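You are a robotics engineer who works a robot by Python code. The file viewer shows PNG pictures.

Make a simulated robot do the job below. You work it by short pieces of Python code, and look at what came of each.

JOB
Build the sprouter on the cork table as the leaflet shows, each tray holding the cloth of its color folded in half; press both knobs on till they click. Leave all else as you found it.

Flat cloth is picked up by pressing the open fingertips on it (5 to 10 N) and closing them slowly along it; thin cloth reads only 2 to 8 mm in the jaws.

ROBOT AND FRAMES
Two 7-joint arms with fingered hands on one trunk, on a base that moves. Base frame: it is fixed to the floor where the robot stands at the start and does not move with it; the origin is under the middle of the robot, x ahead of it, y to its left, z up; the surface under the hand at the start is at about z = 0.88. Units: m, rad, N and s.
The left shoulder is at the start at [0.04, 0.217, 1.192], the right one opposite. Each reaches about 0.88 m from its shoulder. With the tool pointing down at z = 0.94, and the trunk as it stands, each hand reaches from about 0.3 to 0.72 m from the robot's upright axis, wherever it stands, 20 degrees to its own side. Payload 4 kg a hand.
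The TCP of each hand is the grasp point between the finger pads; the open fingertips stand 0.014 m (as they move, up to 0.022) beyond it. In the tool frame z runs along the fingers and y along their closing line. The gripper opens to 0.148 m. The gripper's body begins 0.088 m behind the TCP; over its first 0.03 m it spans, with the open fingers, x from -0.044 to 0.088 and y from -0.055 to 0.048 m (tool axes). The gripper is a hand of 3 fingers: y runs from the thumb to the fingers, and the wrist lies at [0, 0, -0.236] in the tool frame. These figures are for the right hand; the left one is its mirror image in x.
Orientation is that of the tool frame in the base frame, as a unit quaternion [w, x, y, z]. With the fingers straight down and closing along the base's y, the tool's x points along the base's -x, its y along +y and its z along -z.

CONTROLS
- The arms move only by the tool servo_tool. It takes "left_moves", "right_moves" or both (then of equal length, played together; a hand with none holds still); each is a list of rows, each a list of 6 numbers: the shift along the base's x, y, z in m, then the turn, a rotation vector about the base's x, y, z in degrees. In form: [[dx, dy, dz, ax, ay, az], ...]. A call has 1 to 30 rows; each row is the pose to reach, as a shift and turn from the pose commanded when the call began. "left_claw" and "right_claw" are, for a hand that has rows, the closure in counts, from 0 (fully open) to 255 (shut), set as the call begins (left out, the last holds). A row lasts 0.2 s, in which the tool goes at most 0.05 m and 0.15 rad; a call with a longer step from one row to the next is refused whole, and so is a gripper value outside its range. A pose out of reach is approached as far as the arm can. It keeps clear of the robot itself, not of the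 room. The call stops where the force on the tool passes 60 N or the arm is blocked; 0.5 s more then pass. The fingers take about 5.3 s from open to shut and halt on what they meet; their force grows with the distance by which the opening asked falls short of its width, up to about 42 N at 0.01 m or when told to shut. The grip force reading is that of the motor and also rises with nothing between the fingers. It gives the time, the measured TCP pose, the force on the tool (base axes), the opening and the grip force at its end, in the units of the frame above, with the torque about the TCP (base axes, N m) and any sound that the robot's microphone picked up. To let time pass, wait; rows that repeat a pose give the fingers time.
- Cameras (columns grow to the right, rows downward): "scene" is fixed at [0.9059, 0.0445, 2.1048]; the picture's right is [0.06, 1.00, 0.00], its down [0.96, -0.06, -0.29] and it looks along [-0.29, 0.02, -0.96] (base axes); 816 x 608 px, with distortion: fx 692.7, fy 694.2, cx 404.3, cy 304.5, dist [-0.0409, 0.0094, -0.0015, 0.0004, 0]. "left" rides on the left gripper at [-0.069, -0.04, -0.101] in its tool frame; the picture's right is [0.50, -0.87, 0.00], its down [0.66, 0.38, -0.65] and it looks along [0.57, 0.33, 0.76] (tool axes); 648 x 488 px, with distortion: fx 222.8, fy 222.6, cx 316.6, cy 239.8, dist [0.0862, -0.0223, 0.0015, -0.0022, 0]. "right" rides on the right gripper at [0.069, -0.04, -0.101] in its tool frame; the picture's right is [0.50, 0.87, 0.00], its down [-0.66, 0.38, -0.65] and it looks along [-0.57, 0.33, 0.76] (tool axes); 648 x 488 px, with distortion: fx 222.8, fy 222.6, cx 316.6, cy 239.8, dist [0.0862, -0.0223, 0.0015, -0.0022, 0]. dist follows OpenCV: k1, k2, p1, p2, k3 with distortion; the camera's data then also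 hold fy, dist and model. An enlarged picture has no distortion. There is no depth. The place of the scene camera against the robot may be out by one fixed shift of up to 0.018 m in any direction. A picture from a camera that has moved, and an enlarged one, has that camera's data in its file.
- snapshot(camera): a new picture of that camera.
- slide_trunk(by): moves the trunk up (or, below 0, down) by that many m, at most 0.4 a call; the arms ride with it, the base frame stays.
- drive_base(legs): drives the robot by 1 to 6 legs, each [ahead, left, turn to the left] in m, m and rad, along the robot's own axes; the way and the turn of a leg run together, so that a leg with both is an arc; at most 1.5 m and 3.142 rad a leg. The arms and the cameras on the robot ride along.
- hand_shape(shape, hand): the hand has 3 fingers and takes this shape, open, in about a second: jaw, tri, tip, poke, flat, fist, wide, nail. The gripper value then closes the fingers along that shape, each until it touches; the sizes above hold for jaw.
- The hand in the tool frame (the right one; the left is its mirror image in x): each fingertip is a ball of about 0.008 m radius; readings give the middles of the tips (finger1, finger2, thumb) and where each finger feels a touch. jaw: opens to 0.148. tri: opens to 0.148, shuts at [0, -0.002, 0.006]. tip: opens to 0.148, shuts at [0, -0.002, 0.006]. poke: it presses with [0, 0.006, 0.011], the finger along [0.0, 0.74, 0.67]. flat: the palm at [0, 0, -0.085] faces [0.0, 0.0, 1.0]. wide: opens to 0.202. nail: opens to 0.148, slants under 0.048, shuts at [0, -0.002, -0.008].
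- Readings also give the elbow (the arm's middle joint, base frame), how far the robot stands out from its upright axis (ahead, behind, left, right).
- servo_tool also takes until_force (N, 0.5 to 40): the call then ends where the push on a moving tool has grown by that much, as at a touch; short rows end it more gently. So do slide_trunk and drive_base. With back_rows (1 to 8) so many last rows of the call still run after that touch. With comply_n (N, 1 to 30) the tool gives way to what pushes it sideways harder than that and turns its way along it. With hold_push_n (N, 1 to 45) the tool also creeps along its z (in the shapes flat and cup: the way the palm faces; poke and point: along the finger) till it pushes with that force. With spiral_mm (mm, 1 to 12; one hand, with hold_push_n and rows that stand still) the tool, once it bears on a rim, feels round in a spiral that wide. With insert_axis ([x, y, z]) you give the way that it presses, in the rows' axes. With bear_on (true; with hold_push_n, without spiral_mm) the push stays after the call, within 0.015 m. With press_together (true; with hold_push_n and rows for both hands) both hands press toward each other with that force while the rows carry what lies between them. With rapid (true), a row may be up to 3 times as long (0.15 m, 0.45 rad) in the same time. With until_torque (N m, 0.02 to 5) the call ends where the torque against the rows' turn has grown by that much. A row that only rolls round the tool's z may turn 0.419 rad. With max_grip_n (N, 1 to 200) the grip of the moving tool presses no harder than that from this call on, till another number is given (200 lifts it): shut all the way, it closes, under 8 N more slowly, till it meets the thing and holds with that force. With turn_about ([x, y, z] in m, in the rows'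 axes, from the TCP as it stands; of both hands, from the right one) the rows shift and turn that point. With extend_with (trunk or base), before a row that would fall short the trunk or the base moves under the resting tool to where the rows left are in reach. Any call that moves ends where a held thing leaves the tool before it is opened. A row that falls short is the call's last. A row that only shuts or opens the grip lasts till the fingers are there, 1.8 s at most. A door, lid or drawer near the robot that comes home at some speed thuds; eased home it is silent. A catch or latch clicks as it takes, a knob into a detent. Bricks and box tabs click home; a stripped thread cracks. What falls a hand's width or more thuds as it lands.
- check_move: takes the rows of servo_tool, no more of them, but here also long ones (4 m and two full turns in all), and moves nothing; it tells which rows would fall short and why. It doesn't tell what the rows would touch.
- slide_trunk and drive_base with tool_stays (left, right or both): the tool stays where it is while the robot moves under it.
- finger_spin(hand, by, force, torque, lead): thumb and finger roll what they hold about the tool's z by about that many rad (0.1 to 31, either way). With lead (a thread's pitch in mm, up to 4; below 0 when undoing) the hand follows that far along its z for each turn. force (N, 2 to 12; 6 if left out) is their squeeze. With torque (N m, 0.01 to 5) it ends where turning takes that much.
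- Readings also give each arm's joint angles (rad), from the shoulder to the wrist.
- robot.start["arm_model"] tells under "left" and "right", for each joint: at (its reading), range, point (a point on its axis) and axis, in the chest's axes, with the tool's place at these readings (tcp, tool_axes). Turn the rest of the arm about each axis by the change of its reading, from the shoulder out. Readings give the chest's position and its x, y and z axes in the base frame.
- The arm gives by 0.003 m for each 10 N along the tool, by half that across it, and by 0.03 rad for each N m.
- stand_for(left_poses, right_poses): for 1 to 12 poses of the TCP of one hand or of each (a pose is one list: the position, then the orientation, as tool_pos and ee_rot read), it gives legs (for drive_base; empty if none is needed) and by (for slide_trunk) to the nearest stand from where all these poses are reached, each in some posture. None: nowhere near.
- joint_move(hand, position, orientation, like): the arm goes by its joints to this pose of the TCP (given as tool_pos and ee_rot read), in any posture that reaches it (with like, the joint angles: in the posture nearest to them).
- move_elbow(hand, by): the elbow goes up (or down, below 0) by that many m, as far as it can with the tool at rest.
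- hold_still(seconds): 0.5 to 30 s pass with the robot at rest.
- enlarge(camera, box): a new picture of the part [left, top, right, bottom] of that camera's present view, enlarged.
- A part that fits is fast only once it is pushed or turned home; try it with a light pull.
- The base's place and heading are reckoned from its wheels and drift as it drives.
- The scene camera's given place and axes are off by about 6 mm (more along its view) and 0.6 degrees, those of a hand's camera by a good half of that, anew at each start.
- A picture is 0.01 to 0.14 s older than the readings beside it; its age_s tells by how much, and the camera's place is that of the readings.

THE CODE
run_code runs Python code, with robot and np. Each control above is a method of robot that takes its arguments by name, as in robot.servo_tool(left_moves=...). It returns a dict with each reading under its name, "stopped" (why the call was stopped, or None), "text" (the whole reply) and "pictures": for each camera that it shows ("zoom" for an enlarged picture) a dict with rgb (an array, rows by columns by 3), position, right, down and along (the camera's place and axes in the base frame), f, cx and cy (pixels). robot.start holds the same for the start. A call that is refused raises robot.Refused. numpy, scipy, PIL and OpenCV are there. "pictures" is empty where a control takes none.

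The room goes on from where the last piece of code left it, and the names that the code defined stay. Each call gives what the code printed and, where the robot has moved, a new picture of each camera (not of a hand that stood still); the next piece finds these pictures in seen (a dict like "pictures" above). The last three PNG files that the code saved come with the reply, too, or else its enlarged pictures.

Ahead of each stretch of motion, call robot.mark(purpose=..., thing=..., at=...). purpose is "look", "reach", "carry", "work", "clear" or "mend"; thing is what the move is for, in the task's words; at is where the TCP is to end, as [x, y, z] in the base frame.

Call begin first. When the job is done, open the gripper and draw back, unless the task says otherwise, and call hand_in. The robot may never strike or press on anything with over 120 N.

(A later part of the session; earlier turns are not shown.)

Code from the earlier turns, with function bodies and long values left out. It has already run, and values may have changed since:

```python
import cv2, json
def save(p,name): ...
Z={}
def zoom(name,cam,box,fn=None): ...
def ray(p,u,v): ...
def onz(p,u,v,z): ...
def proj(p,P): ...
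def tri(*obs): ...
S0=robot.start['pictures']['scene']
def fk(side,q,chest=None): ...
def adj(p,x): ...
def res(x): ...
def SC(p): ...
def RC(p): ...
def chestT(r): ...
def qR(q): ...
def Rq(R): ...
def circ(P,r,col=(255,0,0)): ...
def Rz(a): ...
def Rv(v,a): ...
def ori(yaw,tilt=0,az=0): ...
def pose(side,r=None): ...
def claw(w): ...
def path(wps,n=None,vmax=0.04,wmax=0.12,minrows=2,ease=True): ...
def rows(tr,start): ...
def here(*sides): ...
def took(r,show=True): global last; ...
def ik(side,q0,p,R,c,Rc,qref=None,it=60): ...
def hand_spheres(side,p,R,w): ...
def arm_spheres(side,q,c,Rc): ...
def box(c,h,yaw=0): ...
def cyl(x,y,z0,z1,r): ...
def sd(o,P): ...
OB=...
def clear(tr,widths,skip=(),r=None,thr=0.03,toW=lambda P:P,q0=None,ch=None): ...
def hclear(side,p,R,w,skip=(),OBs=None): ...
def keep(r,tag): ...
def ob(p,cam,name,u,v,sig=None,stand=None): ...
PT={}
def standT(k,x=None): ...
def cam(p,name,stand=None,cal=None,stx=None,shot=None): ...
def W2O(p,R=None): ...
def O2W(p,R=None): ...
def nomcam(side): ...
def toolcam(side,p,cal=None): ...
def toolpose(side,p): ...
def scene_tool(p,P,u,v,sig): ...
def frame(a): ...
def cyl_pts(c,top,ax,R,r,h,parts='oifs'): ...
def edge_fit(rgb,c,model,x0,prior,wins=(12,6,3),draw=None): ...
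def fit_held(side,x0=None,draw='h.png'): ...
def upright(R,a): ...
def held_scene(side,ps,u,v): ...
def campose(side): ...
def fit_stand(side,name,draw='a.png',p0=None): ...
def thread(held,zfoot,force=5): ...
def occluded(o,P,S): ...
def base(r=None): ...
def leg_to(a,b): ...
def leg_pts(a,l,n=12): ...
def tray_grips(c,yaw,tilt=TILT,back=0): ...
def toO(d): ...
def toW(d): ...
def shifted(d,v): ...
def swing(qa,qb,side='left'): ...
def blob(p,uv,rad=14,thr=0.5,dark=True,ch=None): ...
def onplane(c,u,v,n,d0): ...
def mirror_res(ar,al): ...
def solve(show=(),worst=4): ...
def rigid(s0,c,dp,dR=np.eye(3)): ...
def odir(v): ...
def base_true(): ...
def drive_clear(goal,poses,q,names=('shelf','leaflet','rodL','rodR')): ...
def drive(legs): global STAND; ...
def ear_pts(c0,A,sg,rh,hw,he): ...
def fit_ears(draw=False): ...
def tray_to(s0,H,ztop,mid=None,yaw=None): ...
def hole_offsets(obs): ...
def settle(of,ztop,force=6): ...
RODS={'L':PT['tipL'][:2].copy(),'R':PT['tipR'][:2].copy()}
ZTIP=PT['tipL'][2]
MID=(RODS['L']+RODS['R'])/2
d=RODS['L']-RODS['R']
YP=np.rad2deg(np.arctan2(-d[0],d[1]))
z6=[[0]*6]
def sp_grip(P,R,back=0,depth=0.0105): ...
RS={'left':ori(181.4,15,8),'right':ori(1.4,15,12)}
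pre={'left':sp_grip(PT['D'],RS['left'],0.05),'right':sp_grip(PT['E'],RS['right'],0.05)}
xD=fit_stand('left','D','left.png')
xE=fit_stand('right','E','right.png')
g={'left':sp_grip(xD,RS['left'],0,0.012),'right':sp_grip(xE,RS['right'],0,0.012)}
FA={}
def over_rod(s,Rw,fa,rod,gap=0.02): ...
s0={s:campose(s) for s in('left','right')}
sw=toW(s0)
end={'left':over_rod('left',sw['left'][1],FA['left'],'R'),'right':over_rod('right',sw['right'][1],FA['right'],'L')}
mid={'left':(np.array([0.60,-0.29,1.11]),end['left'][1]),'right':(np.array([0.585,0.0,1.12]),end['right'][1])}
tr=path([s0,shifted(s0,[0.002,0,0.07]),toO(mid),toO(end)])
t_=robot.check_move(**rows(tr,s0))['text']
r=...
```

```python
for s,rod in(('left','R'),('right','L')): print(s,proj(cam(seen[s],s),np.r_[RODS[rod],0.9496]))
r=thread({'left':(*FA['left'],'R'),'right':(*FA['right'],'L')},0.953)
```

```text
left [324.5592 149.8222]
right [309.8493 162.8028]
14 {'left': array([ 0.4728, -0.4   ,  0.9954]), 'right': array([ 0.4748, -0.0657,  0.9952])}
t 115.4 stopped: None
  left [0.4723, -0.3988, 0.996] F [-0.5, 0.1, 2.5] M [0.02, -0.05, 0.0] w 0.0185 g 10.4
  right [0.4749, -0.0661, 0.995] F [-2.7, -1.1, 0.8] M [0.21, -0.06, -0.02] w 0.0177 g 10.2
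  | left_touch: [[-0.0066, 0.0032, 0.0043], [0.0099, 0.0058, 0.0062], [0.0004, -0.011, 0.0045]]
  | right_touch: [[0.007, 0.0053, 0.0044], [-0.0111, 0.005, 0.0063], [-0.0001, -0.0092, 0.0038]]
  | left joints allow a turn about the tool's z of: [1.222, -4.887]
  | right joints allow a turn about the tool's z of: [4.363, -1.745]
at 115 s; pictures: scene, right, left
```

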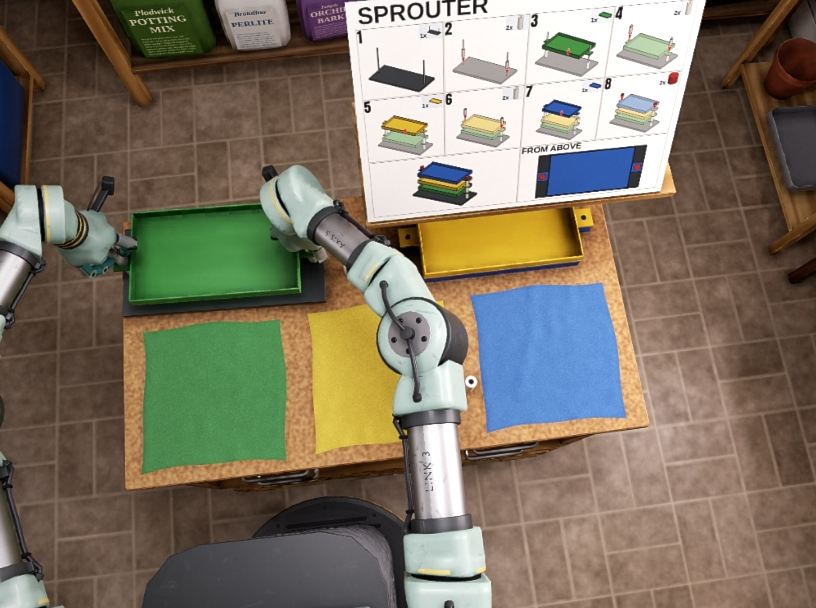

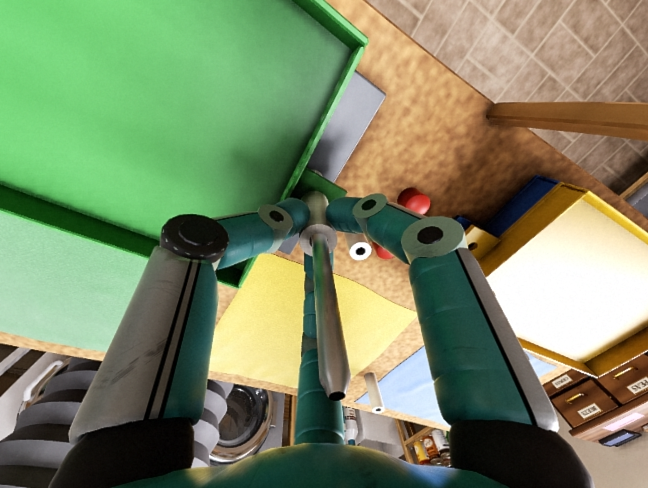

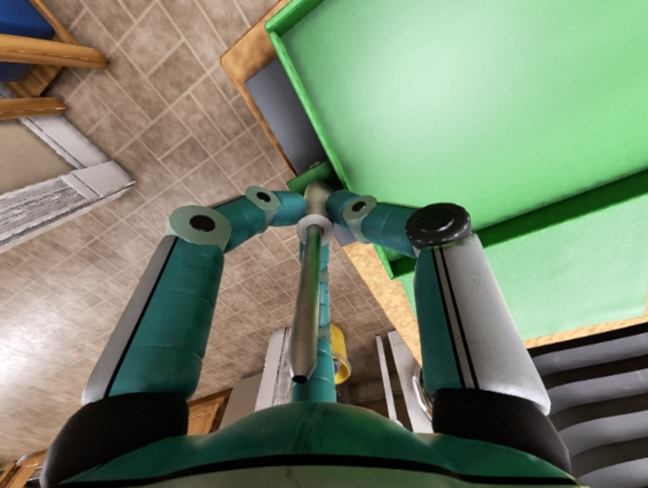

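```python
def cloth_mask(rgb,col):
    h=cv2.cvtColor(rgb,cv2.COLOR_RGB2HSV).astype(int); H_,S_,V_=h[...,0],h[...,1],h[...,2]
    m={'green':(H_>45)&(H_<80)&(S_>70),'yellow':(H_>21)&(H_<32)&(S_>110),'blue':(H_>98)&(H_<115)&(S_>70)}[col]
    return cv2.morphologyEx(m.astype(np.uint8),cv2.MORPH_OPEN,np.ones((3,3),np.uint8))
def outline(p,col,seed,z):
    c=cam(p,'scene'); m=cloth_mask(p['rgb'],col); n,lab=cv2.connectedComponents(m); u,v=proj(c,seed).astype(int); m=(lab==lab[v,u]).astype(np.uint8)
    cn=max(cv2.findContours(m,cv2.RETR_EXTERNAL,cv2.CHAIN_APPROX_NONE)[0],key=len)[:,0]
    return np.array([onz(c,float(a),float(b),z) for a,b in cn])
ZC=PT['g3'][2]; CL={}
for col,k in(('green','g'),('yellow','y'),('blue','b')):
    seed={'green':[0.68,-0.26,ZC],'yellow':[0.66,0.04,ZC],'blue':[0.65,0.34,ZC]}[col]
    O=outline(S0,col,np.array(seed),ZC)[:,:2]; cen=O.mean(0); Q=O-cen
    cs=[O[np.argmax(Q@d)] for d in([-1,-1],[-1,1],[1,1],[1,-1])]
    e=((cs[1]-cs[0])+(cs[2]-cs[3]))/2; yaw=np.rad2deg(np.arctan2(-e[0],e[1])); A=Rz(yaw)[:2,:2]; cen=np.mean(cs,0); L=(O-cen)@A
    ends=[L[(np.abs(L[:,0])<0.03)&(L[:,1]*sg>0),1].mean() for sg in(-1,1)]; sides=[L[(np.abs(L[:,1])<0.11)&(L[:,0]*sg>0),0].mean() for sg in(-1,1)]
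    CL[col]=dict(c=cen+A@[np.mean(sides),np.mean(ends)],yaw=yaw,half=(ends[1]-ends[0])/2); print(col,CL[col],'ends',np.round(ends,4),'sides',np.round(sides,4),'\n corners',((np.array(cs)-cen)@A).round(3).tolist())
def cloth_grips(col,h,inset=0.03,lean=6,tilt=0):
    C=CL[col]; A=Rz(C['yaw']); out={}
    for s,sg,yw in(('right',1,0),('left',-1,180)):
        R=Rv(A@[0,1,0],tilt)@ori(C['yaw']+yw,lean,C['yaw']+90*sg); g=np.r_[C['c'],ZC+0.008+h]+A@[0,sg*(C['half']-inset),0]
        out[s]=(g-R@[0,0.0165,0.006]+A@[0,sg*0.0165,0],R)
    return out
OB['built']=box([*MID,0.957],[0.0815,0.145,0.012],YP)
s0={s:campose(s) for s in('left','right')}; pre=cloth_grips('green',0.02)
up1=shifted(s0,[0,0,0.095]); up2=shifted(s0,odir([0.05,0,0.11]))
mid={s:((toW(up2)[s][0]+pre[s][0])/2+[0.02,0,0.02],pre[s][1]) for s in s0}
tr=path([s0,up1,up2,toO(mid),toO(pre)]); print(len(tr)); clear(tr,(0.045,0.05),toW=O2W)
print(robot.check_move(**rows(tr,s0))['text'].split('\n')[0])
```

```text
green {'c': array([ 0.6801, -0.2559]), 'yaw': np.float64(2.6763879128697226), 'half': np.float64(0.12453723677769071)} ends [-0.1203  0.1288] sides [-0.1266  0.1184] 
 corners [[-0.123, -0.12], [-0.124, 0.123], [0.124, 0.12], [0.123, -0.123]]
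yellow {'c': array([0.6608, 0.0436]), 'yaw': np.float64(2.548945149065511), 'half': np.float64(0.12516083968184247)} ends [-0.1206  0.1298] sides [-0.1279  0.1191] 
 corners [[-0.124, -0.122], [-0.125, 0.123], [0.125, 0.122], [0.124, -0.124]]
blue {'c': array([0.6418, 0.3429]), 'yaw': np.float64(2.55762356182487), 'half': np.float64(0.12458145439111269)} ends [-0.1207  0.1285] sides [-0.1274  0.1179] 
 corners [[-0.124, -0.121], [-0.123, 0.124], [0.123, 0.12], [0.124, -0.123]]
14
left ik err 0.0001 q [ 1.44  0.82 -1.78  1.89 -2.12  1.44 -0.9 ]
right ik err 0.0001 q [ 1.58  0.18 -1.98  1.68 -1.94  1.24 -0.41]
 clear: {'l-rodR': (0.02, 'thumbtip', 2), 'l-built': (0.027, 'thumbtip', 0), 'l-table': (0.018, 'ftip', 13), 'r-rodL': (0.019, 'body120', 0), 'r-built': (0.026, 'thumbtip', 0), 'r-shelf': (0.03, 'forearm', 0), 'r-table': (0.018, 'ftip', 13)}
every row is in reach
at 115 s; pictures: scene
```

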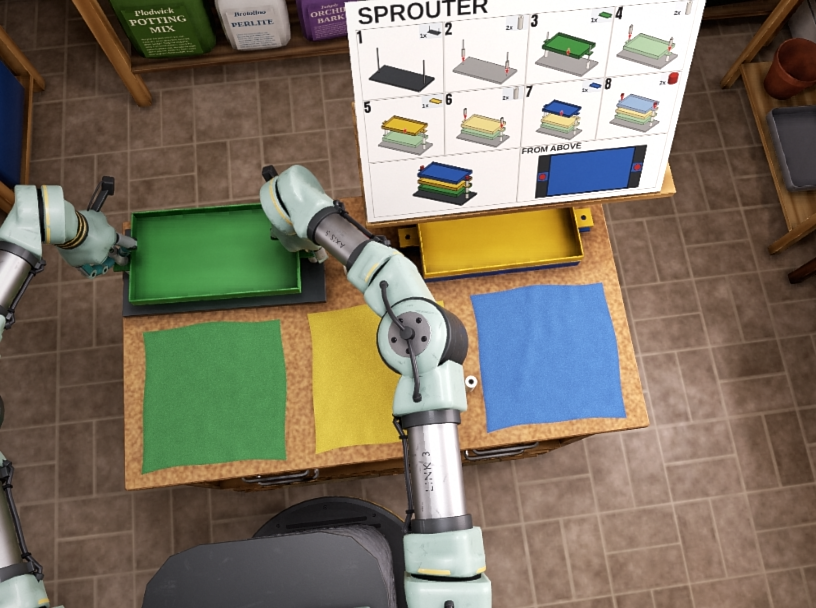

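```python
for k in CL: CL[k]['c']=CL[k]['c']+[0.002,0]
pre=cloth_grips('green',0.015)
robot.mark(purpose='clear',thing='spacers',at=list(map(float,up1['right'][0])))
r=took(robot.servo_tool(left_moves=z6,right_moves=z6,left_claw=claw(0.04),right_claw=claw(0.04)),False)
tr=path([s0,up1,up2,toO(mid),toO(pre)])
robot.mark(purpose='reach',thing='green cloth',at=list(map(float,toO(cloth_grips('green',0))['right'][0])))
r=took(robot.servo_tool(**rows(tr,s0),left_claw=claw(0.05),right_claw=claw(0.05)))
```

```text
t 121.1 stopped: None
  left [0.7089, -0.3511, 0.912] F [-0.7, -0.1, 0.2] M [0.04, -0.12, -0.01] w 0.0473 g 0.1
  right [0.7061, -0.1614, 0.9136] F [-0.2, -0.8, 0.0] M [0.14, -0.06, 0.01] w 0.0502 g 0.0
  | left joints allow a turn about the tool's z of: [2.269, -4.363]
  | right joints allow a turn about the tool's z of: [4.014, -2.618]
at 121 s; pictures: scene, right, left
```

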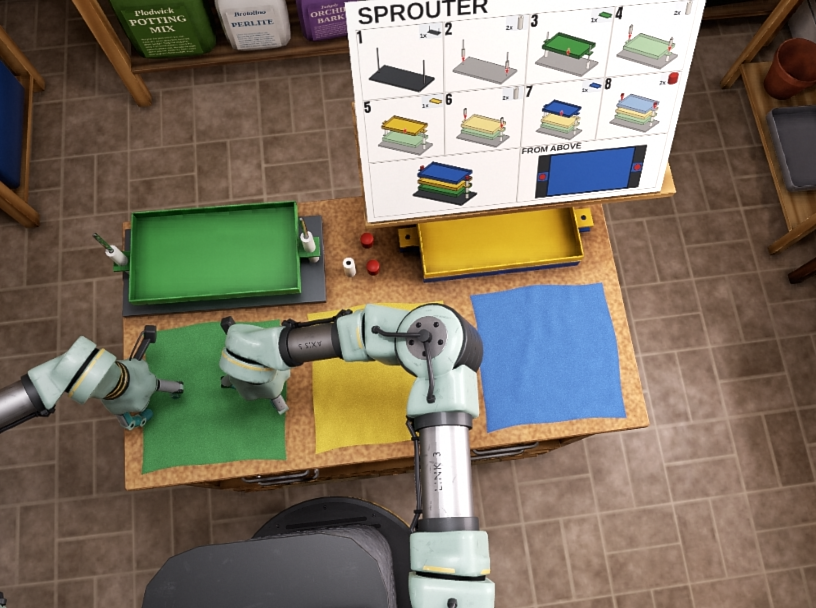

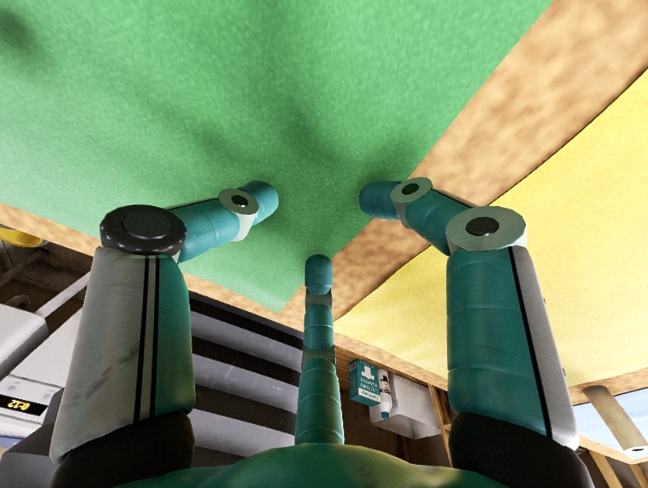

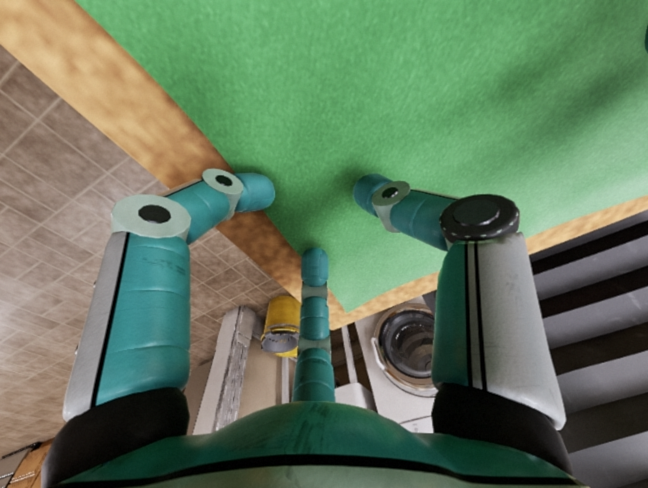

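```python
s0={s:campose(s) for s in('left','right')}
tr=path([s0,toO(cloth_grips('green',-0.002))],vmax=0.005,ease=False)
r=took(robot.servo_tool(**rows(tr,s0),until_force=4))
robot.mark(purpose='work',thing='fold the green cloth in half',at=list(map(float,s0['right'][0]+[0,0,0.15])))
r=took(robot.servo_tool(left_moves=z6*3,right_moves=z6*3,hold_push_n=7))
r=took(robot.servo_tool(left_moves=z6*12,right_moves=z6*12,hold_push_n=7,left_claw=255,right_claw=255,max_grip_n=30))
print(r['left_fingertips'],r['right_fingertips'])
```

```text
t 122.8 stopped: stopped in row 4 (left hand): the force on the tool changed by as much as was asked; the commanded pose now lies on the row's line, as far along as the tool got
  left [0.7082, -0.3504, 0.8993] F [0.2, 0.3, 0.3] M [-0.04, 0.01, 0.0] w 0.0486 g 0.3
  right [0.7059, -0.1614, 0.899] F [-0.2, -0.7, -0.4] M [0.12, -0.06, 0.01] w 0.0502 g 0.1
  | left joints allow a turn about the tool's z of: [2.269, -4.363]
  | right joints allow a turn about the tool's z of: [4.014, -2.618]
  | stopped in row 4 (left hand): the force on the tool changed by as much as was asked; the commanded pose now lies on the row's line, as far along as the tool got
t 124.3 stopped: None
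  left [0.7079, -0.3498, 0.8984] F [-1.0, -1.1, 7.0] M [-0.16, 0.1, 0.02] w 0.0489 g 0.1
  right [0.7061, -0.1614, 0.8968] F [0.0, 0.8, 9.1] M [0.25, -0.07, 0.02] w 0.0512 g 0.0
  | left_mean force: [-0.15, -1.09, 5.93]
  | right_mean force: [-0.43, 0.38, 6.21]
  | right_touch: [-, [-0.0247, 0.02, 0.0151], -]
  | left joints allow a turn about the tool's z of: [2.269, -4.363]
  | right joints allow a turn about the tool's z of: [4.014, -2.618]
t 129.4 stopped: None
  left [0.7076, -0.3489, 0.8975] F [-1.1, -1.0, 6.8] M [0.0, 0.08, -0.01] w 0.0 g 29.8
  right [0.7064, -0.1618, 0.8967] F [0.7, -0.3, 6.7] M [0.29, -0.03, 0.01] w 0.0 g 29.7
  | left_mean force: [-1.18, -0.46, 6.79]
  | right_mean force: [0.78, -0.51, 6.61]
  | left joints allow a turn about the tool's z of: [2.269, -4.363]
  | right joints allow a turn about the tool's z of: [4.014, -2.618]
[[-0.0103, 0.0063, 0.0052], [0.0052, 0.0031, 0.0044], [-0.0002, -0.0038, 0.0072]] [[0.0102, 0.0059, 0.0045], [-0.0055, 0.0045, 0.0068], [-0.0001, -0.0041, 0.0054]]
at 130 s; pictures: scene, right, left
```

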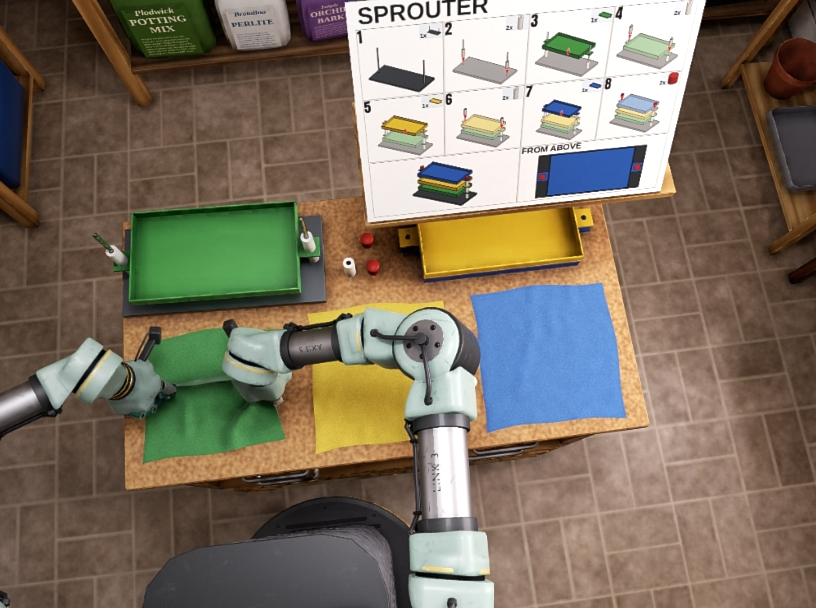

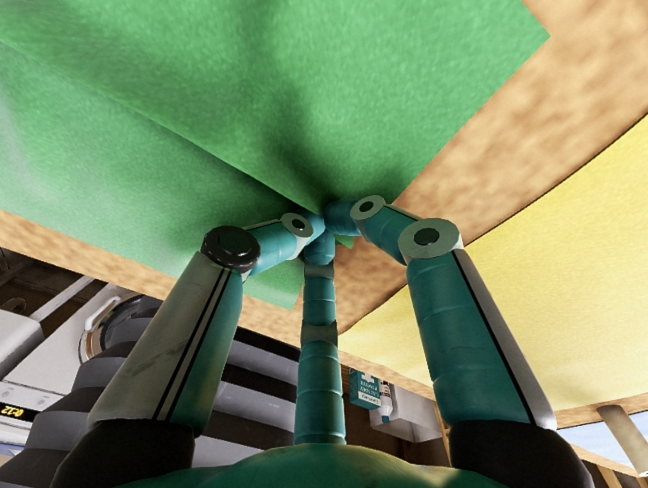

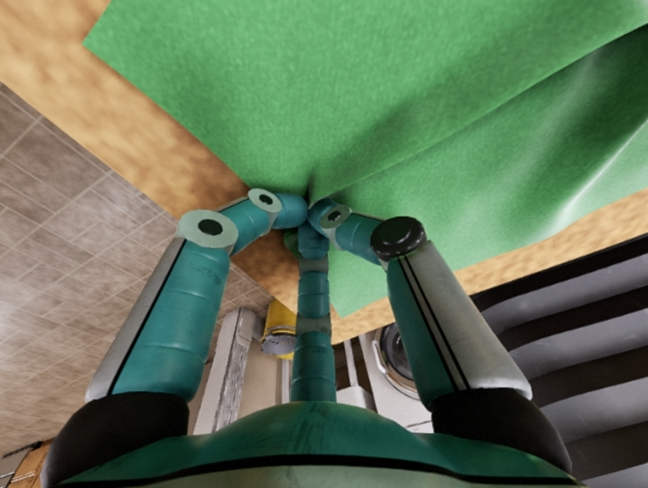

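```python
rw=[[0,0,z,0,0,0] for z in(0.005,0.013,0.025,0.038,0.05,0.06)]
r=took(robot.servo_tool(left_moves=rw,right_moves=rw))
print(r['left_fingertips'],r['right_fingertips'])
zoom('a','scene',[100,300,320,480])
```

```text
t 134.9 stopped: None
  left [0.7088, -0.3498, 0.9535] F [-0.5, -0.1, -0.2] M [0.04, -0.06, -0.01] w 0.0 g 29.8
  right [0.7062, -0.1618, 0.9529] F [-0.4, -1.2, -0.8] M [0.19, -0.07, 0.0] w 0.0 g 30.1
  | left joints allow a turn about the tool's z of: [2.094, -4.538]
  | right joints allow a turn about the tool's z of: [4.014, -2.618]
[[-0.0103, 0.0063, 0.0052], [0.0052, 0.0031, 0.0044], [-0.0002, -0.0038, 0.0072]] [[0.0102, 0.0059, 0.0045], [-0.0055, 0.0045, 0.0068], [-0.0001, -0.0041, 0.0054]]
at 135 s; pictures: scene, right, left, a.png
```

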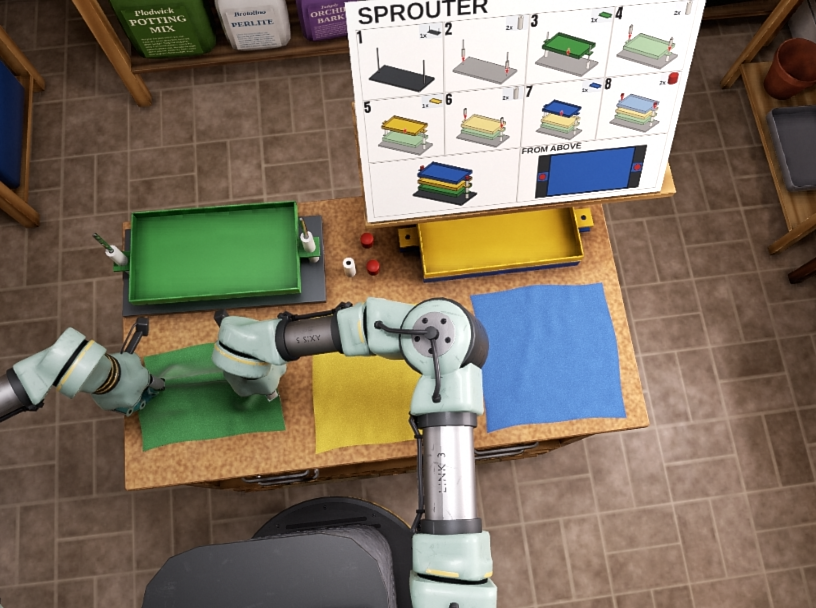

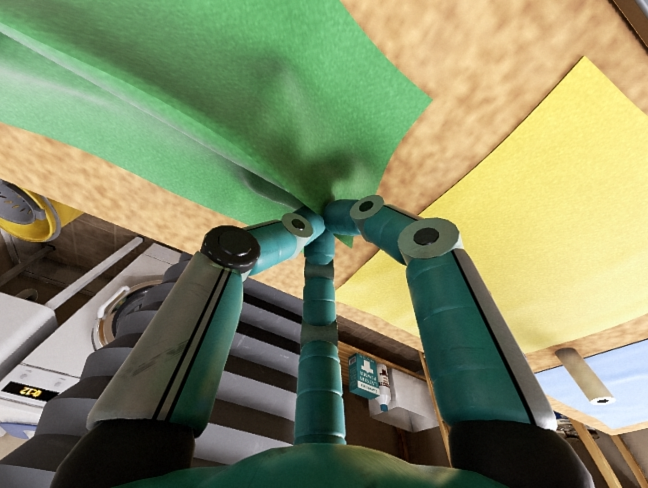

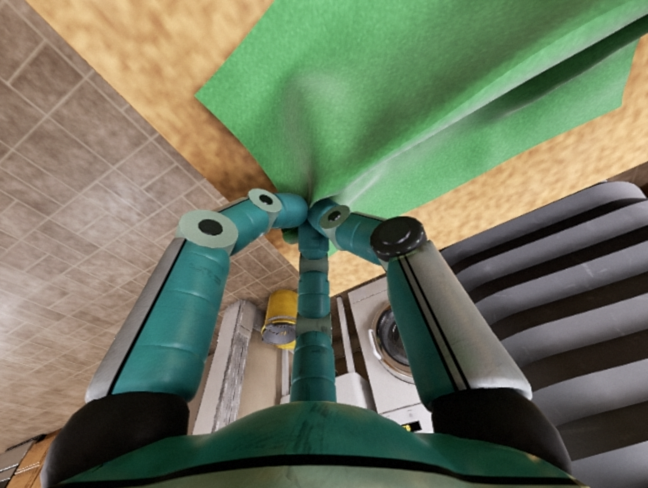

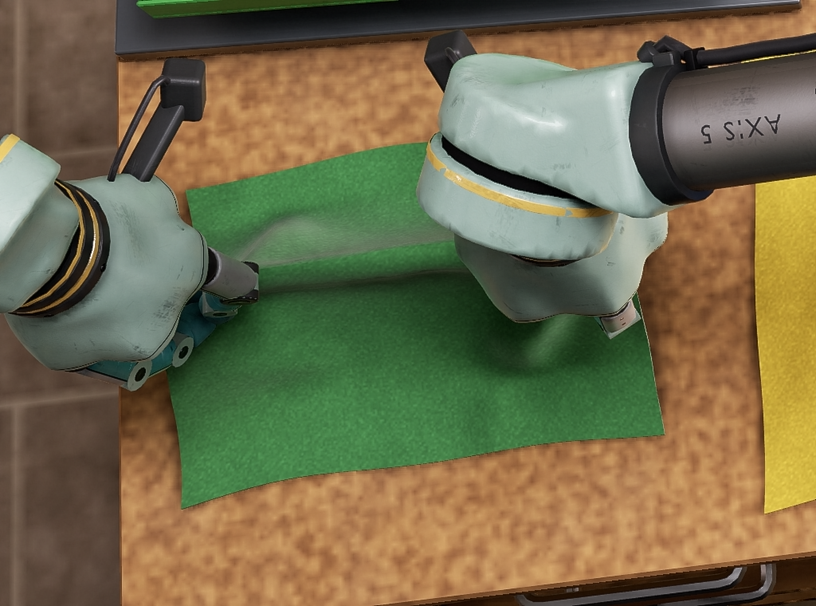

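```python
PINCH=np.array([0,0,0.010])
def cloth_pose(c,yaw,sep,tilt,lean=6):
    A=Rz(yaw); out={}
    for s,sg,yw in(('right',1,0),('left',-1,180)):
        R=Rv(A@[0,1,0],tilt)@ori(yaw+yw,lean,yaw+90*sg); out[s]=(np.array(c)+A@[0,sg*sep/2,0]-R@PINCH,R)
    return out
def pinches(sw): return {s:p+R@PINCH for s,(p,R) in sw.items()}
s0={s:campose(s) for s in('left','right')}; pp=pinches(toW(s0)); sep=np.linalg.norm(pp['left']-pp['right']); cm=(pp['left']+pp['right'])/2; print(pp,sep)
AP=Rz(YP); TC=np.r_[MID,0]
w=[s0,toO(cloth_pose([cm[0],cm[1],1.03],CL['green']['yaw'],sep,0)),toO(cloth_pose(TC+AP@[0.13,0,1.105],YP,sep,15,4))]
tr=path(w,vmax=0.02); print(len(tr)); clear(tr,0.0,toW=O2W)
robot.mark(purpose='carry',thing='folded green cloth into the green tray',at=list(map(float,toO(cloth_pose(TC+AP@[0.04,0,0.97],YP,sep,20))['right'][0])))
r=took(robot.servo_tool(**rows(tr,s0)))
zoom('a','scene',[60,200,340,420])
```

```text
{'left': array([ 0.6864, -0.3492,  0.9434]), 'right': array([ 0.6772, -0.1623,  0.9427])} 0.18711572054754674
14
left ik err 0.0002 q [ 1.78  0.71 -1.65  1.76 -2.1   1.68 -1.05]
right ik err 0.0002 q [ 1.95  0.22 -1.9   1.59 -1.86  1.43 -0.62]
 clear: {}
t 138.5 stopped: None
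  left [0.6049, -0.327, 1.1153] F [-0.8, -0.1, 0.3] M [0.02, -0.15, -0.02] w 0.0 g 29.7
  right [0.6075, -0.1397, 1.1152] F [0.4, -1.2, -0.5] M [0.17, 0.05, -0.04] w 0.0 g 30.1
  | left joints allow a turn about the tool's z of: [2.094, -4.538]
  | right joints allow a turn about the tool's z of: [4.189, -2.269]
at 139 s; pictures: scene, right, left, a.png
```

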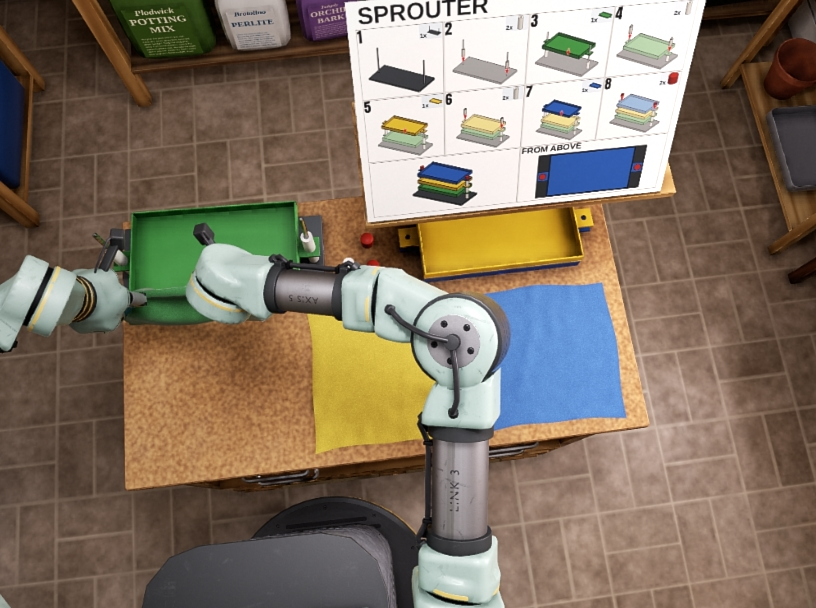

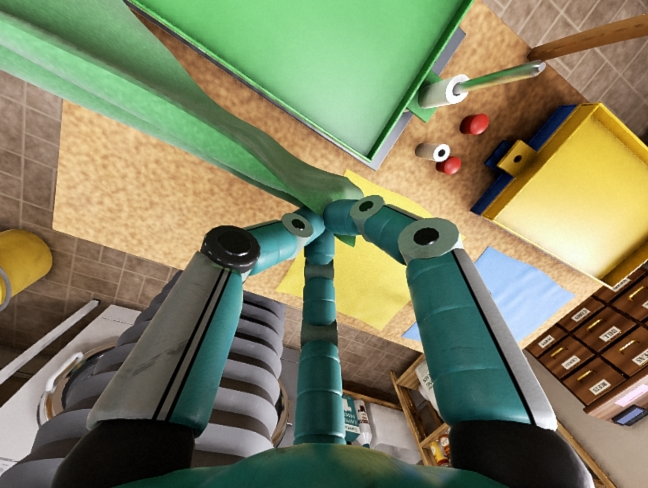

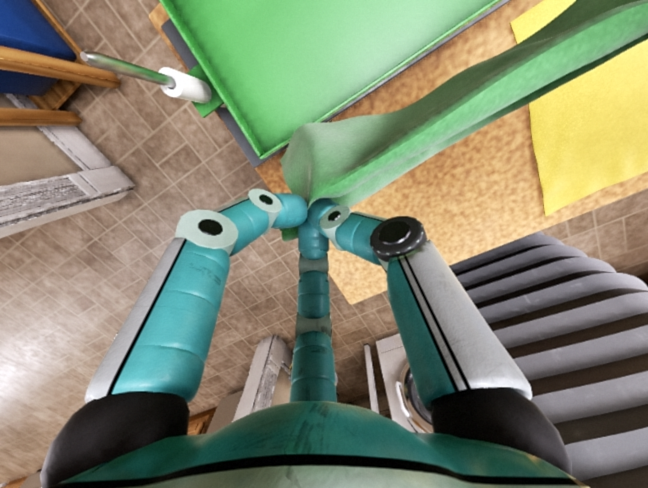

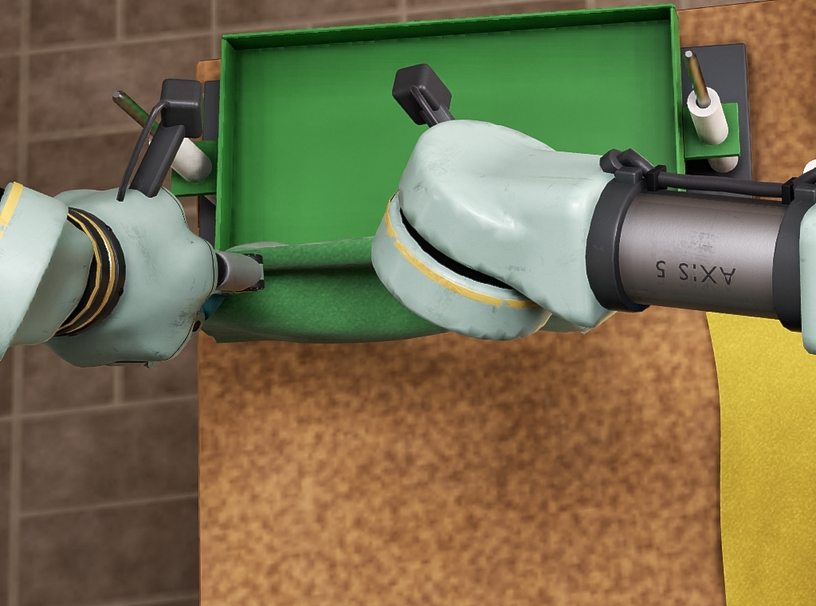

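```python
c=cam(Z['a'],'scene')
for uv in[(215,340),(300,341),(380,341),(440,335),(300,255),(300,243)]:
    o,d=ray(c,*uv); print(uv,[(o+d*(x-o[0])/d[0]).round(3) for x in(0.565,0.578,0.59)])
cl=cam(seen['left'],'left'); cr=cam(seen['right'],'right')
for c_,uv in((cl,(281,163)),(cl,(305,124)),(cl,(400,110)),(cl,(480,60)),(cr,(362,190)),(cr,(290,155)),(cr,(200,85))):
    o,d=ray(c_,*uv); print(uv,[(o+d*(z-o[2])/d[2]).round(3) for z in(1.06,1.02,0.99)])
ZFLOOR=0.9486
def lay_path(zf,sep,xend=0.028):
    K=[(0.0,0.165,30,3),(-0.062,0.150,42,2),(-0.074,0.122,44,2),(-0.05,0.100,40,1),(-0.015,0.068,32,0),(xend-0.012,0.036,23,0),(xend,0.018,20,0)]
    return [cloth_pose(TC+AP@[x,0,zf+z],YP,sep,t,l) for x,z,t,l in K]
s0={s:campose(s) for s in('left','right')}
K=lay_path(ZFLOOR,sep)
for k in RODS: OB['spacer'+k]=cyl(*RODS[k],0.9,0.9996,0.01)
tr=path([s0]+[toO(k) for k in K],vmax=0.02); print(len(tr)); clear(tr,0.0,toW=O2W,skip=('built',))
print(robot.check_move(**rows(tr,s0))['text'].split('\n')[0])
```

```text
(215, 340) [array([ 0.565, -0.391,  0.942]), array([ 0.578, -0.374,  0.987]), array([ 0.59 , -0.358,  1.029])]
(300, 341) [array([ 0.565, -0.342,  0.929]), array([ 0.578, -0.327,  0.975]), array([ 0.59 , -0.313,  1.017])]
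(380, 341) [array([ 0.565, -0.294,  0.919]), array([ 0.578, -0.281,  0.966]), array([ 0.59 , -0.268,  1.008])]
(440, 335) [array([ 0.565, -0.254,  0.926]), array([ 0.578, -0.242,  0.972]), array([ 0.59 , -0.231,  1.014])]
(300, 255) [array([ 0.565, -0.286,  1.102]), array([ 0.578, -0.273,  1.141]), array([ 0.59 , -0.261,  1.177])]
(300, 243) [array([ 0.565, -0.279,  1.123]), array([ 0.578, -0.266,  1.161]), array([ 0.59 , -0.254,  1.196])]
(281, 163) [array([ 0.546, -0.343,  1.06 ]), array([ 0.547, -0.353,  1.02 ]), array([ 0.547, -0.361,  0.99 ])]
(305, 124) [array([ 0.533, -0.315,  1.06 ]), array([ 0.53 , -0.319,  1.02 ]), array([ 0.528, -0.322,  0.99 ])]
(400, 110) [array([ 0.555, -0.259,  1.06 ]), array([ 0.558, -0.249,  1.02 ]), array([ 0.56 , -0.241,  0.99 ])]
(480, 60) [array([ 0.554, -0.214,  1.06 ]), array([ 0.556, -0.193,  1.02 ]), array([ 0.558, -0.177,  0.99 ])]
(362, 190) [array([ 0.55 , -0.115,  1.06 ]), array([ 0.552, -0.1  ,  1.02 ]), array([ 0.554, -0.089,  0.99 ])]
(290, 155) [array([ 0.556, -0.173,  1.06 ]), array([ 0.56 , -0.172,  1.02 ]), array([ 0.563, -0.172,  0.99 ])]
(200, 85) [array([ 0.551, -0.235,  1.06 ]), array([ 0.553, -0.249,  1.02 ]), array([ 0.555, -0.259,  0.99 ])]
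22
left ik err 0.0002 q [ 1.5   0.51 -1.7   1.35 -2.26  1.39 -1.07]
right ik err 0.0002 q [ 1.65  0.05 -2.01  1.13 -1.99  1.25 -0.73]
 clear: {}
every row is in reach
at 139 s; pictures: scene
```

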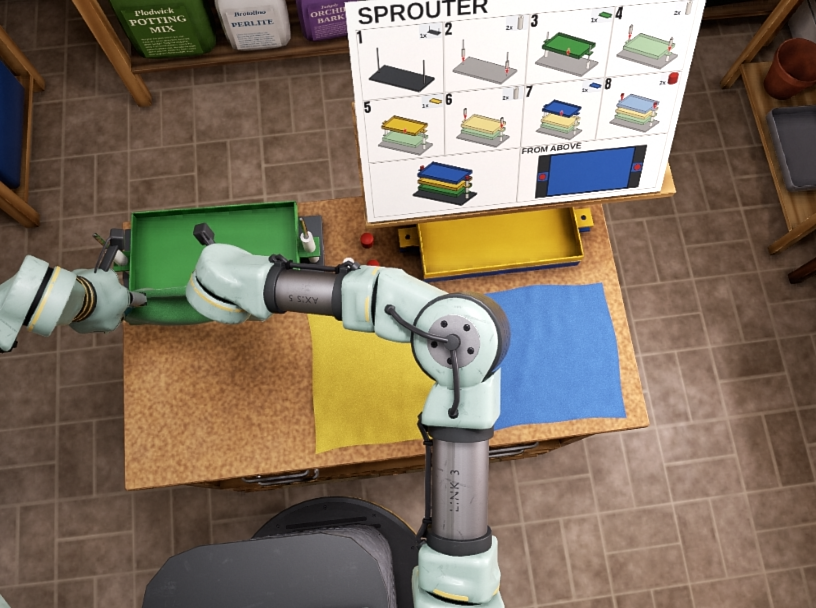

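```python
K=[cloth_pose(TC+AP@[x,0,ZFLOOR+z],YP,sep,t,l) for x,z,t,l in[(0.02,0.163,27,3),(-0.055,0.152,38,2),(-0.068,0.128,40,2)]]
tr=path([s0]+[toO(k) for k in K],vmax=0.018); print(len(tr)); clear(tr,0.0,toW=O2W)
t_=robot.check_move(**rows(tr,s0))['text']; print(t_.split('\n')[0])
if t_.startswith('every row'):
    r=took(robot.servo_tool(**rows(tr,s0)))
    zoom('a','scene',[80,130,340,330])
```

```text
15
left ik err 0.0002 q [ 1.58  0.49 -1.6   1.25 -2.38  1.2  -1.04]
right ik err 0.0001 q [ 1.75  0.05 -1.99  1.04 -2.16  1.1  -0.65]
 clear: {}
every row is in reach
t 143.2 stopped: None
  left [0.4112, -0.3253, 1.0836] F [-0.6, -0.1, 1.0] M [-0.02, -0.21, -0.05] w 0.0 g 29.5
  right [0.4141, -0.1393, 1.084] F [-0.2, -2.3, 0.9] M [0.27, -0.21, -0.24] w 0.0 g 30.3
  | left joints allow a turn about the tool's z of: [2.269, -4.363]
  | right joints allow a turn about the tool's z of: [4.014, -2.443]
at 143 s; pictures: scene, right, left, a.png
```

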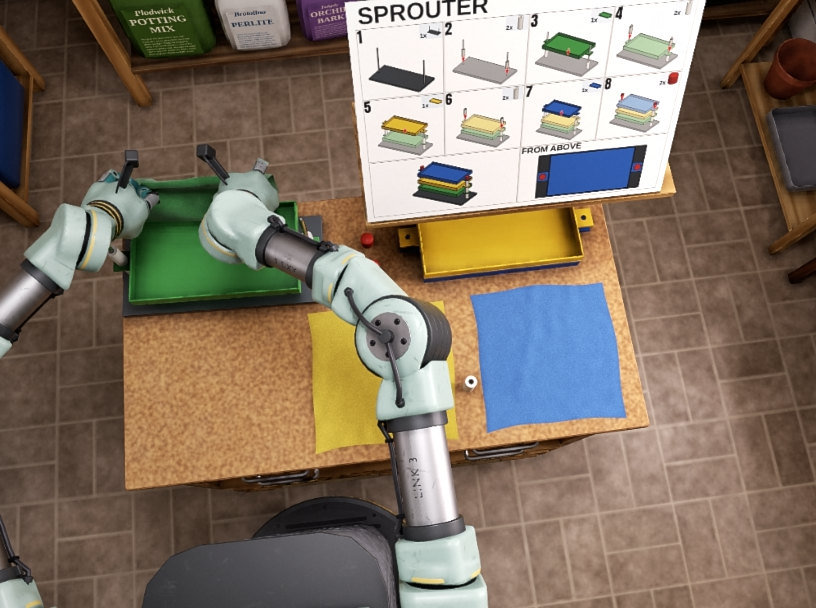

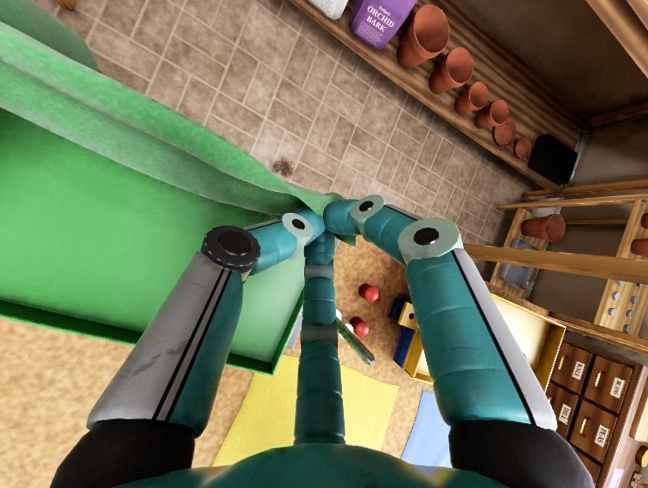

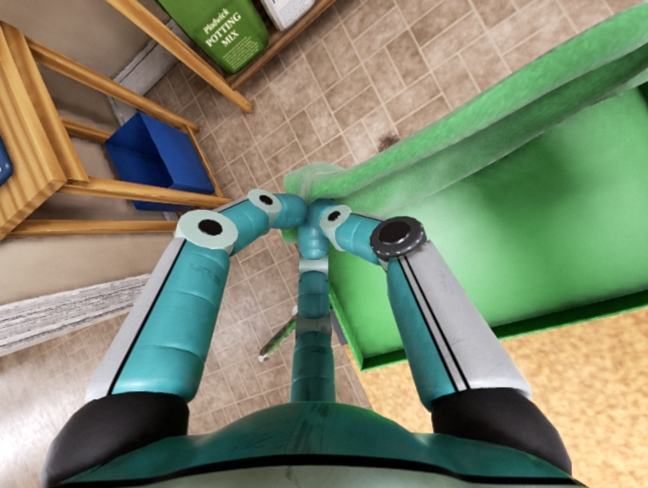

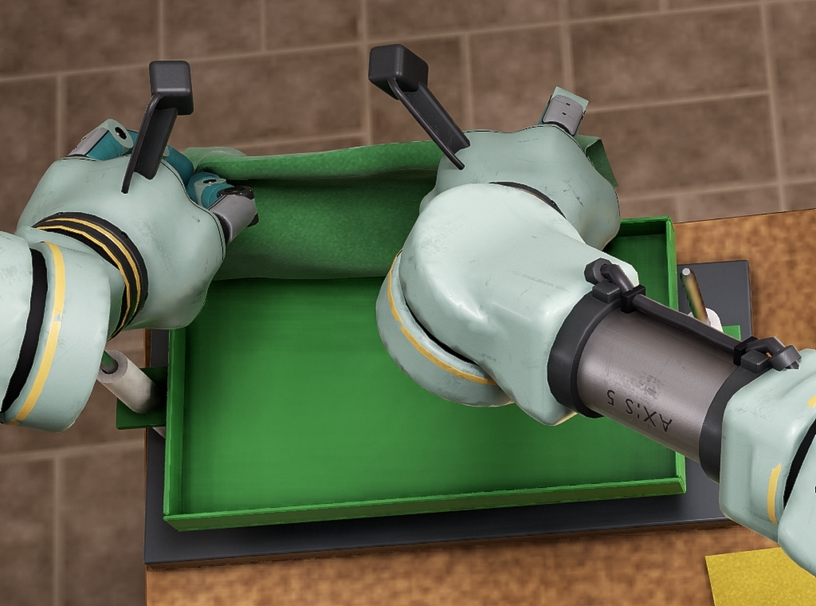

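```python
def loc(P): return AP.T@(np.array(P)-TC)-[0,0,ZFLOOR]
c=cam(Z['a'],'scene'); cl=cam(seen['left'],'left'); cr=cam(seen['right'],'right')
for c_,uv in((c,(230,279)),(c,(300,278)),(c,(380,276)),(cl,(450,187)),(cl,(550,134)),(cr,(130,172)),(cr,(220,202)),(cr,(100,72))):
    print(uv,[loc(onz(c_,*uv,ZFLOOR+z)).round(3).tolist() for z in(0,0.015,0.03)])
```

```text
(230, 279) [[-0.072, -0.119, -0.0], [-0.065, -0.114, 0.015], [-0.058, -0.108, 0.03]]
(300, 278) [[-0.069, -0.077, -0.0], [-0.062, -0.073, 0.015], [-0.056, -0.068, 0.03]]
(380, 276) [[-0.067, -0.03, -0.0], [-0.06, -0.026, 0.015], [-0.053, -0.022, 0.03]]
(450, 187) [[-0.054, 0.007, 0.0], [-0.053, 0.003, 0.015], [-0.053, -0.001, 0.03]]
(550, 134) [[-0.06, 0.086, 0.0], [-0.059, 0.077, 0.015], [-0.058, 0.069, 0.03]]
(130, 172) [[-0.05, -0.048, 0.0], [-0.05, -0.042, 0.015], [-0.05, -0.035, 0.03]]
(220, 202) [[-0.059, 0.026, 0.0], [-0.058, 0.028, 0.015], [-0.058, 0.03, 0.03]]
(100, 72) [[-0.116, -0.094, 0.0], [-0.112, -0.085, 0.015], [-0.108, -0.076, 0.03]]
at 143 s; pictures: none, as the robot has not moved
```

```python
s0={s:campose(s) for s in('left','right')}
K=[cloth_pose(TC+AP@[x,0,ZFLOOR+z],YP,sep,t,l) for x,z,t,l in[(-0.075,0.102,41,1.5),(-0.052,0.088,38,1),(-0.012,0.058,30,0),(0.022,0.030,23,0),(0.036,0.018,19,0)]]
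tr=path([s0]+[toO(k) for k in K],vmax=0.012); print(len(tr)); clear(tr,0.0,toW=O2W,skip=('built',))
def tray_walls(zf):
    return {'floor':box([*MID,zf-0.0015],[0.0815,0.145,0.0015],YP),'near':box(TC+AP@[0.08,0,zf+0.009],[0.0015,0.145,0.0115],YP),'far':box(TC+AP@[-0.08,0,zf+0.009],[0.0015,0.145,0.0115],YP),
            'sideL':box(TC+AP@[0,0.1435,zf+0.009],[0.0815,0.0015,0.0115],YP),'sideR':box(TC+AP@[0,-0.1435,zf+0.009],[0.0815,0.0015,0.0115],YP)}
for w_ in(0,0.03): print([hclear(s,*K[-1][s],w_,OBs={k:v}) for s in('right',) for k,v in tray_walls(ZFLOOR).items()])
t_=robot.check_move(**rows(tr,s0))['text']; print(t_.split('\n')[0])
if t_.startswith('every row'):
    r=took(robot.servo_tool(**rows(tr,s0)))
    zoom('a','scene',[90,170,340,330])
```

```text
17
left ik err 0.0002 q [ 1.51  0.53 -1.71  1.38 -2.25  1.4  -1.06]
right ik err 0.0002 q [ 1.65  0.06 -2.01  1.16 -1.99  1.26 -0.72]
 clear: {}
[(0.0115, 'floor', 'ftip'), (0.0135, 'near', 'fd'), (0.0979, 'far', 'fd'), (0.0304, 'sideL', 'fd'), (0.187, 'sideR', 'thumbk')]
[(0.0073, 'floor', 'ftip'), (0.0022, 'near', 'fd'), (0.0884, 'far', 'fd'), (0.0235, 'sideL', 'fd'), (0.1765, 'sideR', 'thumbk')]
every row is in reach
t 147.4 stopped: None
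  left [0.5126, -0.3256, 0.977] F [-1.0, -0.3, 0.1] M [0.02, -0.16, -0.02] w 0.0 g 30.5
  right [0.5146, -0.1396, 0.9771] F [-0.1, -1.6, -0.6] M [0.21, -0.01, -0.07] w 0.0 g 30.3
  | left joints allow a turn about the tool's z of: [2.094, -4.363]
  | right joints allow a turn about the tool's z of: [4.189, -2.269]
at 147 s; pictures: scene, right, left, a.png
```

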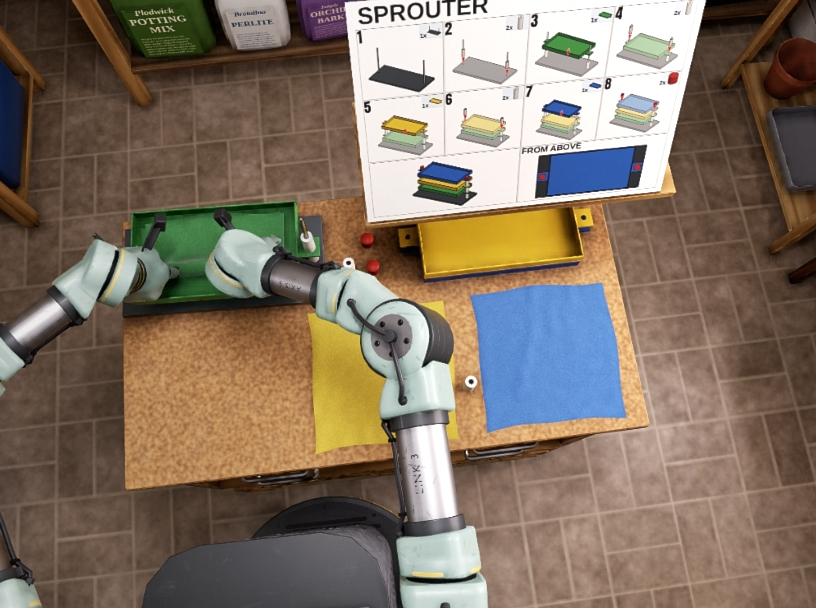

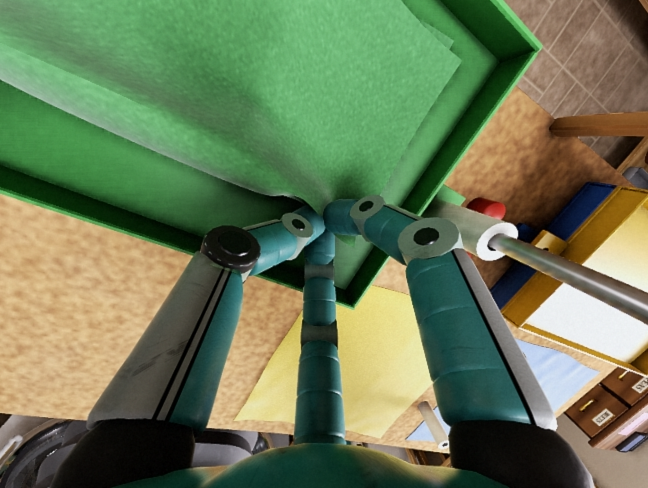

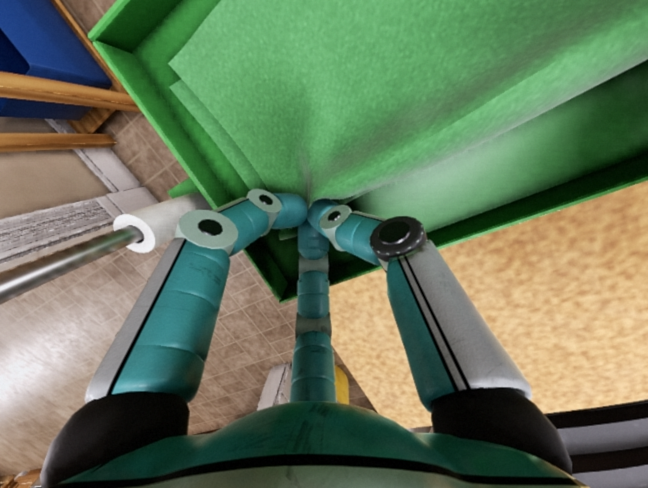

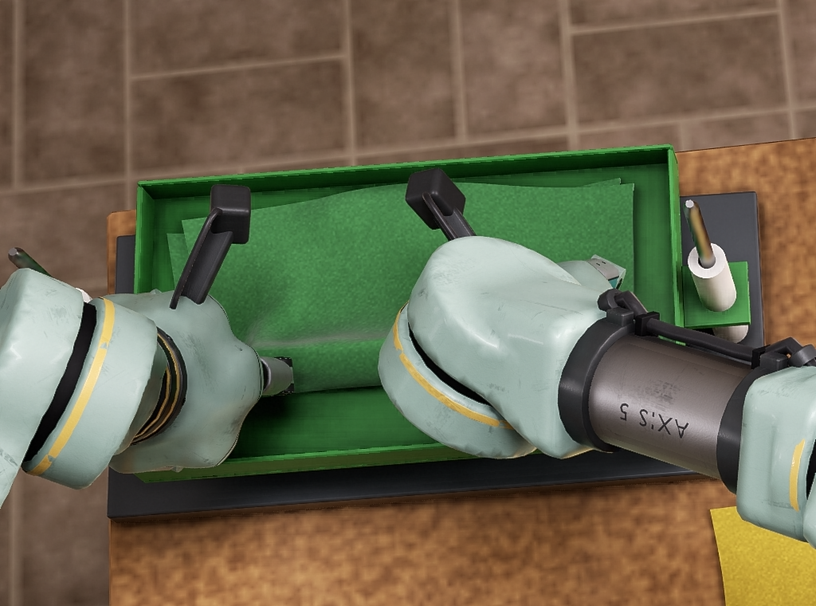

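```python
s0={s:campose(s) for s in('left','right')}
k=cloth_pose(TC+AP@[0.042,0,ZFLOOR+0.018],YP,sep,13,0)
print([hclear('right',*k['right'],0.028,OBs={n:v})[:2] for n,v in tray_walls(ZFLOOR).items()])
r=took(robot.servo_tool(**rows(path([s0,toO(k)],vmax=0.005,wmax=0.05,ease=False),s0)),False)
robot.mark(purpose='clear',thing='green cloth',at=list(map(float,toO(k)['right'][0]+[0.04,0,0.1])))
r=took(robot.servo_tool(left_moves=z6,right_moves=z6,left_claw=claw(0.028),right_claw=claw(0.028)),False); print(r['left_gripper_width'],r['right_gripper_width'],r['left_force'],r['right_force'])
s0={s:campose(s) for s in('left','right')}
tr=path([s0,shifted(s0,odir([0.003,0,0.03])),shifted(s0,odir([0.03,0,0.06]))],vmax=0.02)
r=took(robot.servo_tool(**rows(tr,s0)))
zoom('a','scene',[90,170,340,330])
```

```text
[(0.0096, 'floor'), (0.003, 'near'), (0.0914, 'far'), (0.025, 'sideL'), (0.1775, 'sideR')]
0.0273 0.0299 [-0.7, 0.0, 0.7] [-1.0, -0.8, 0.1]
t 151.5 stopped: None
  left [0.5466, -0.3266, 1.0362] F [-0.8, 0.0, 0.4] M [-0.01, -0.15, -0.01] w 0.0273 g 0.1
  right [0.5488, -0.1411, 1.0365] F [-0.3, -1.1, 0.0] M [0.15, -0.08, -0.05] w 0.0294 g 0.0
  | left joints allow a turn about the tool's z of: [1.92, -4.538]
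  | right joints allow a turn about the tool's z of: [4.189, -2.094]
at 151 s; pictures: scene, right, left, a.png
```

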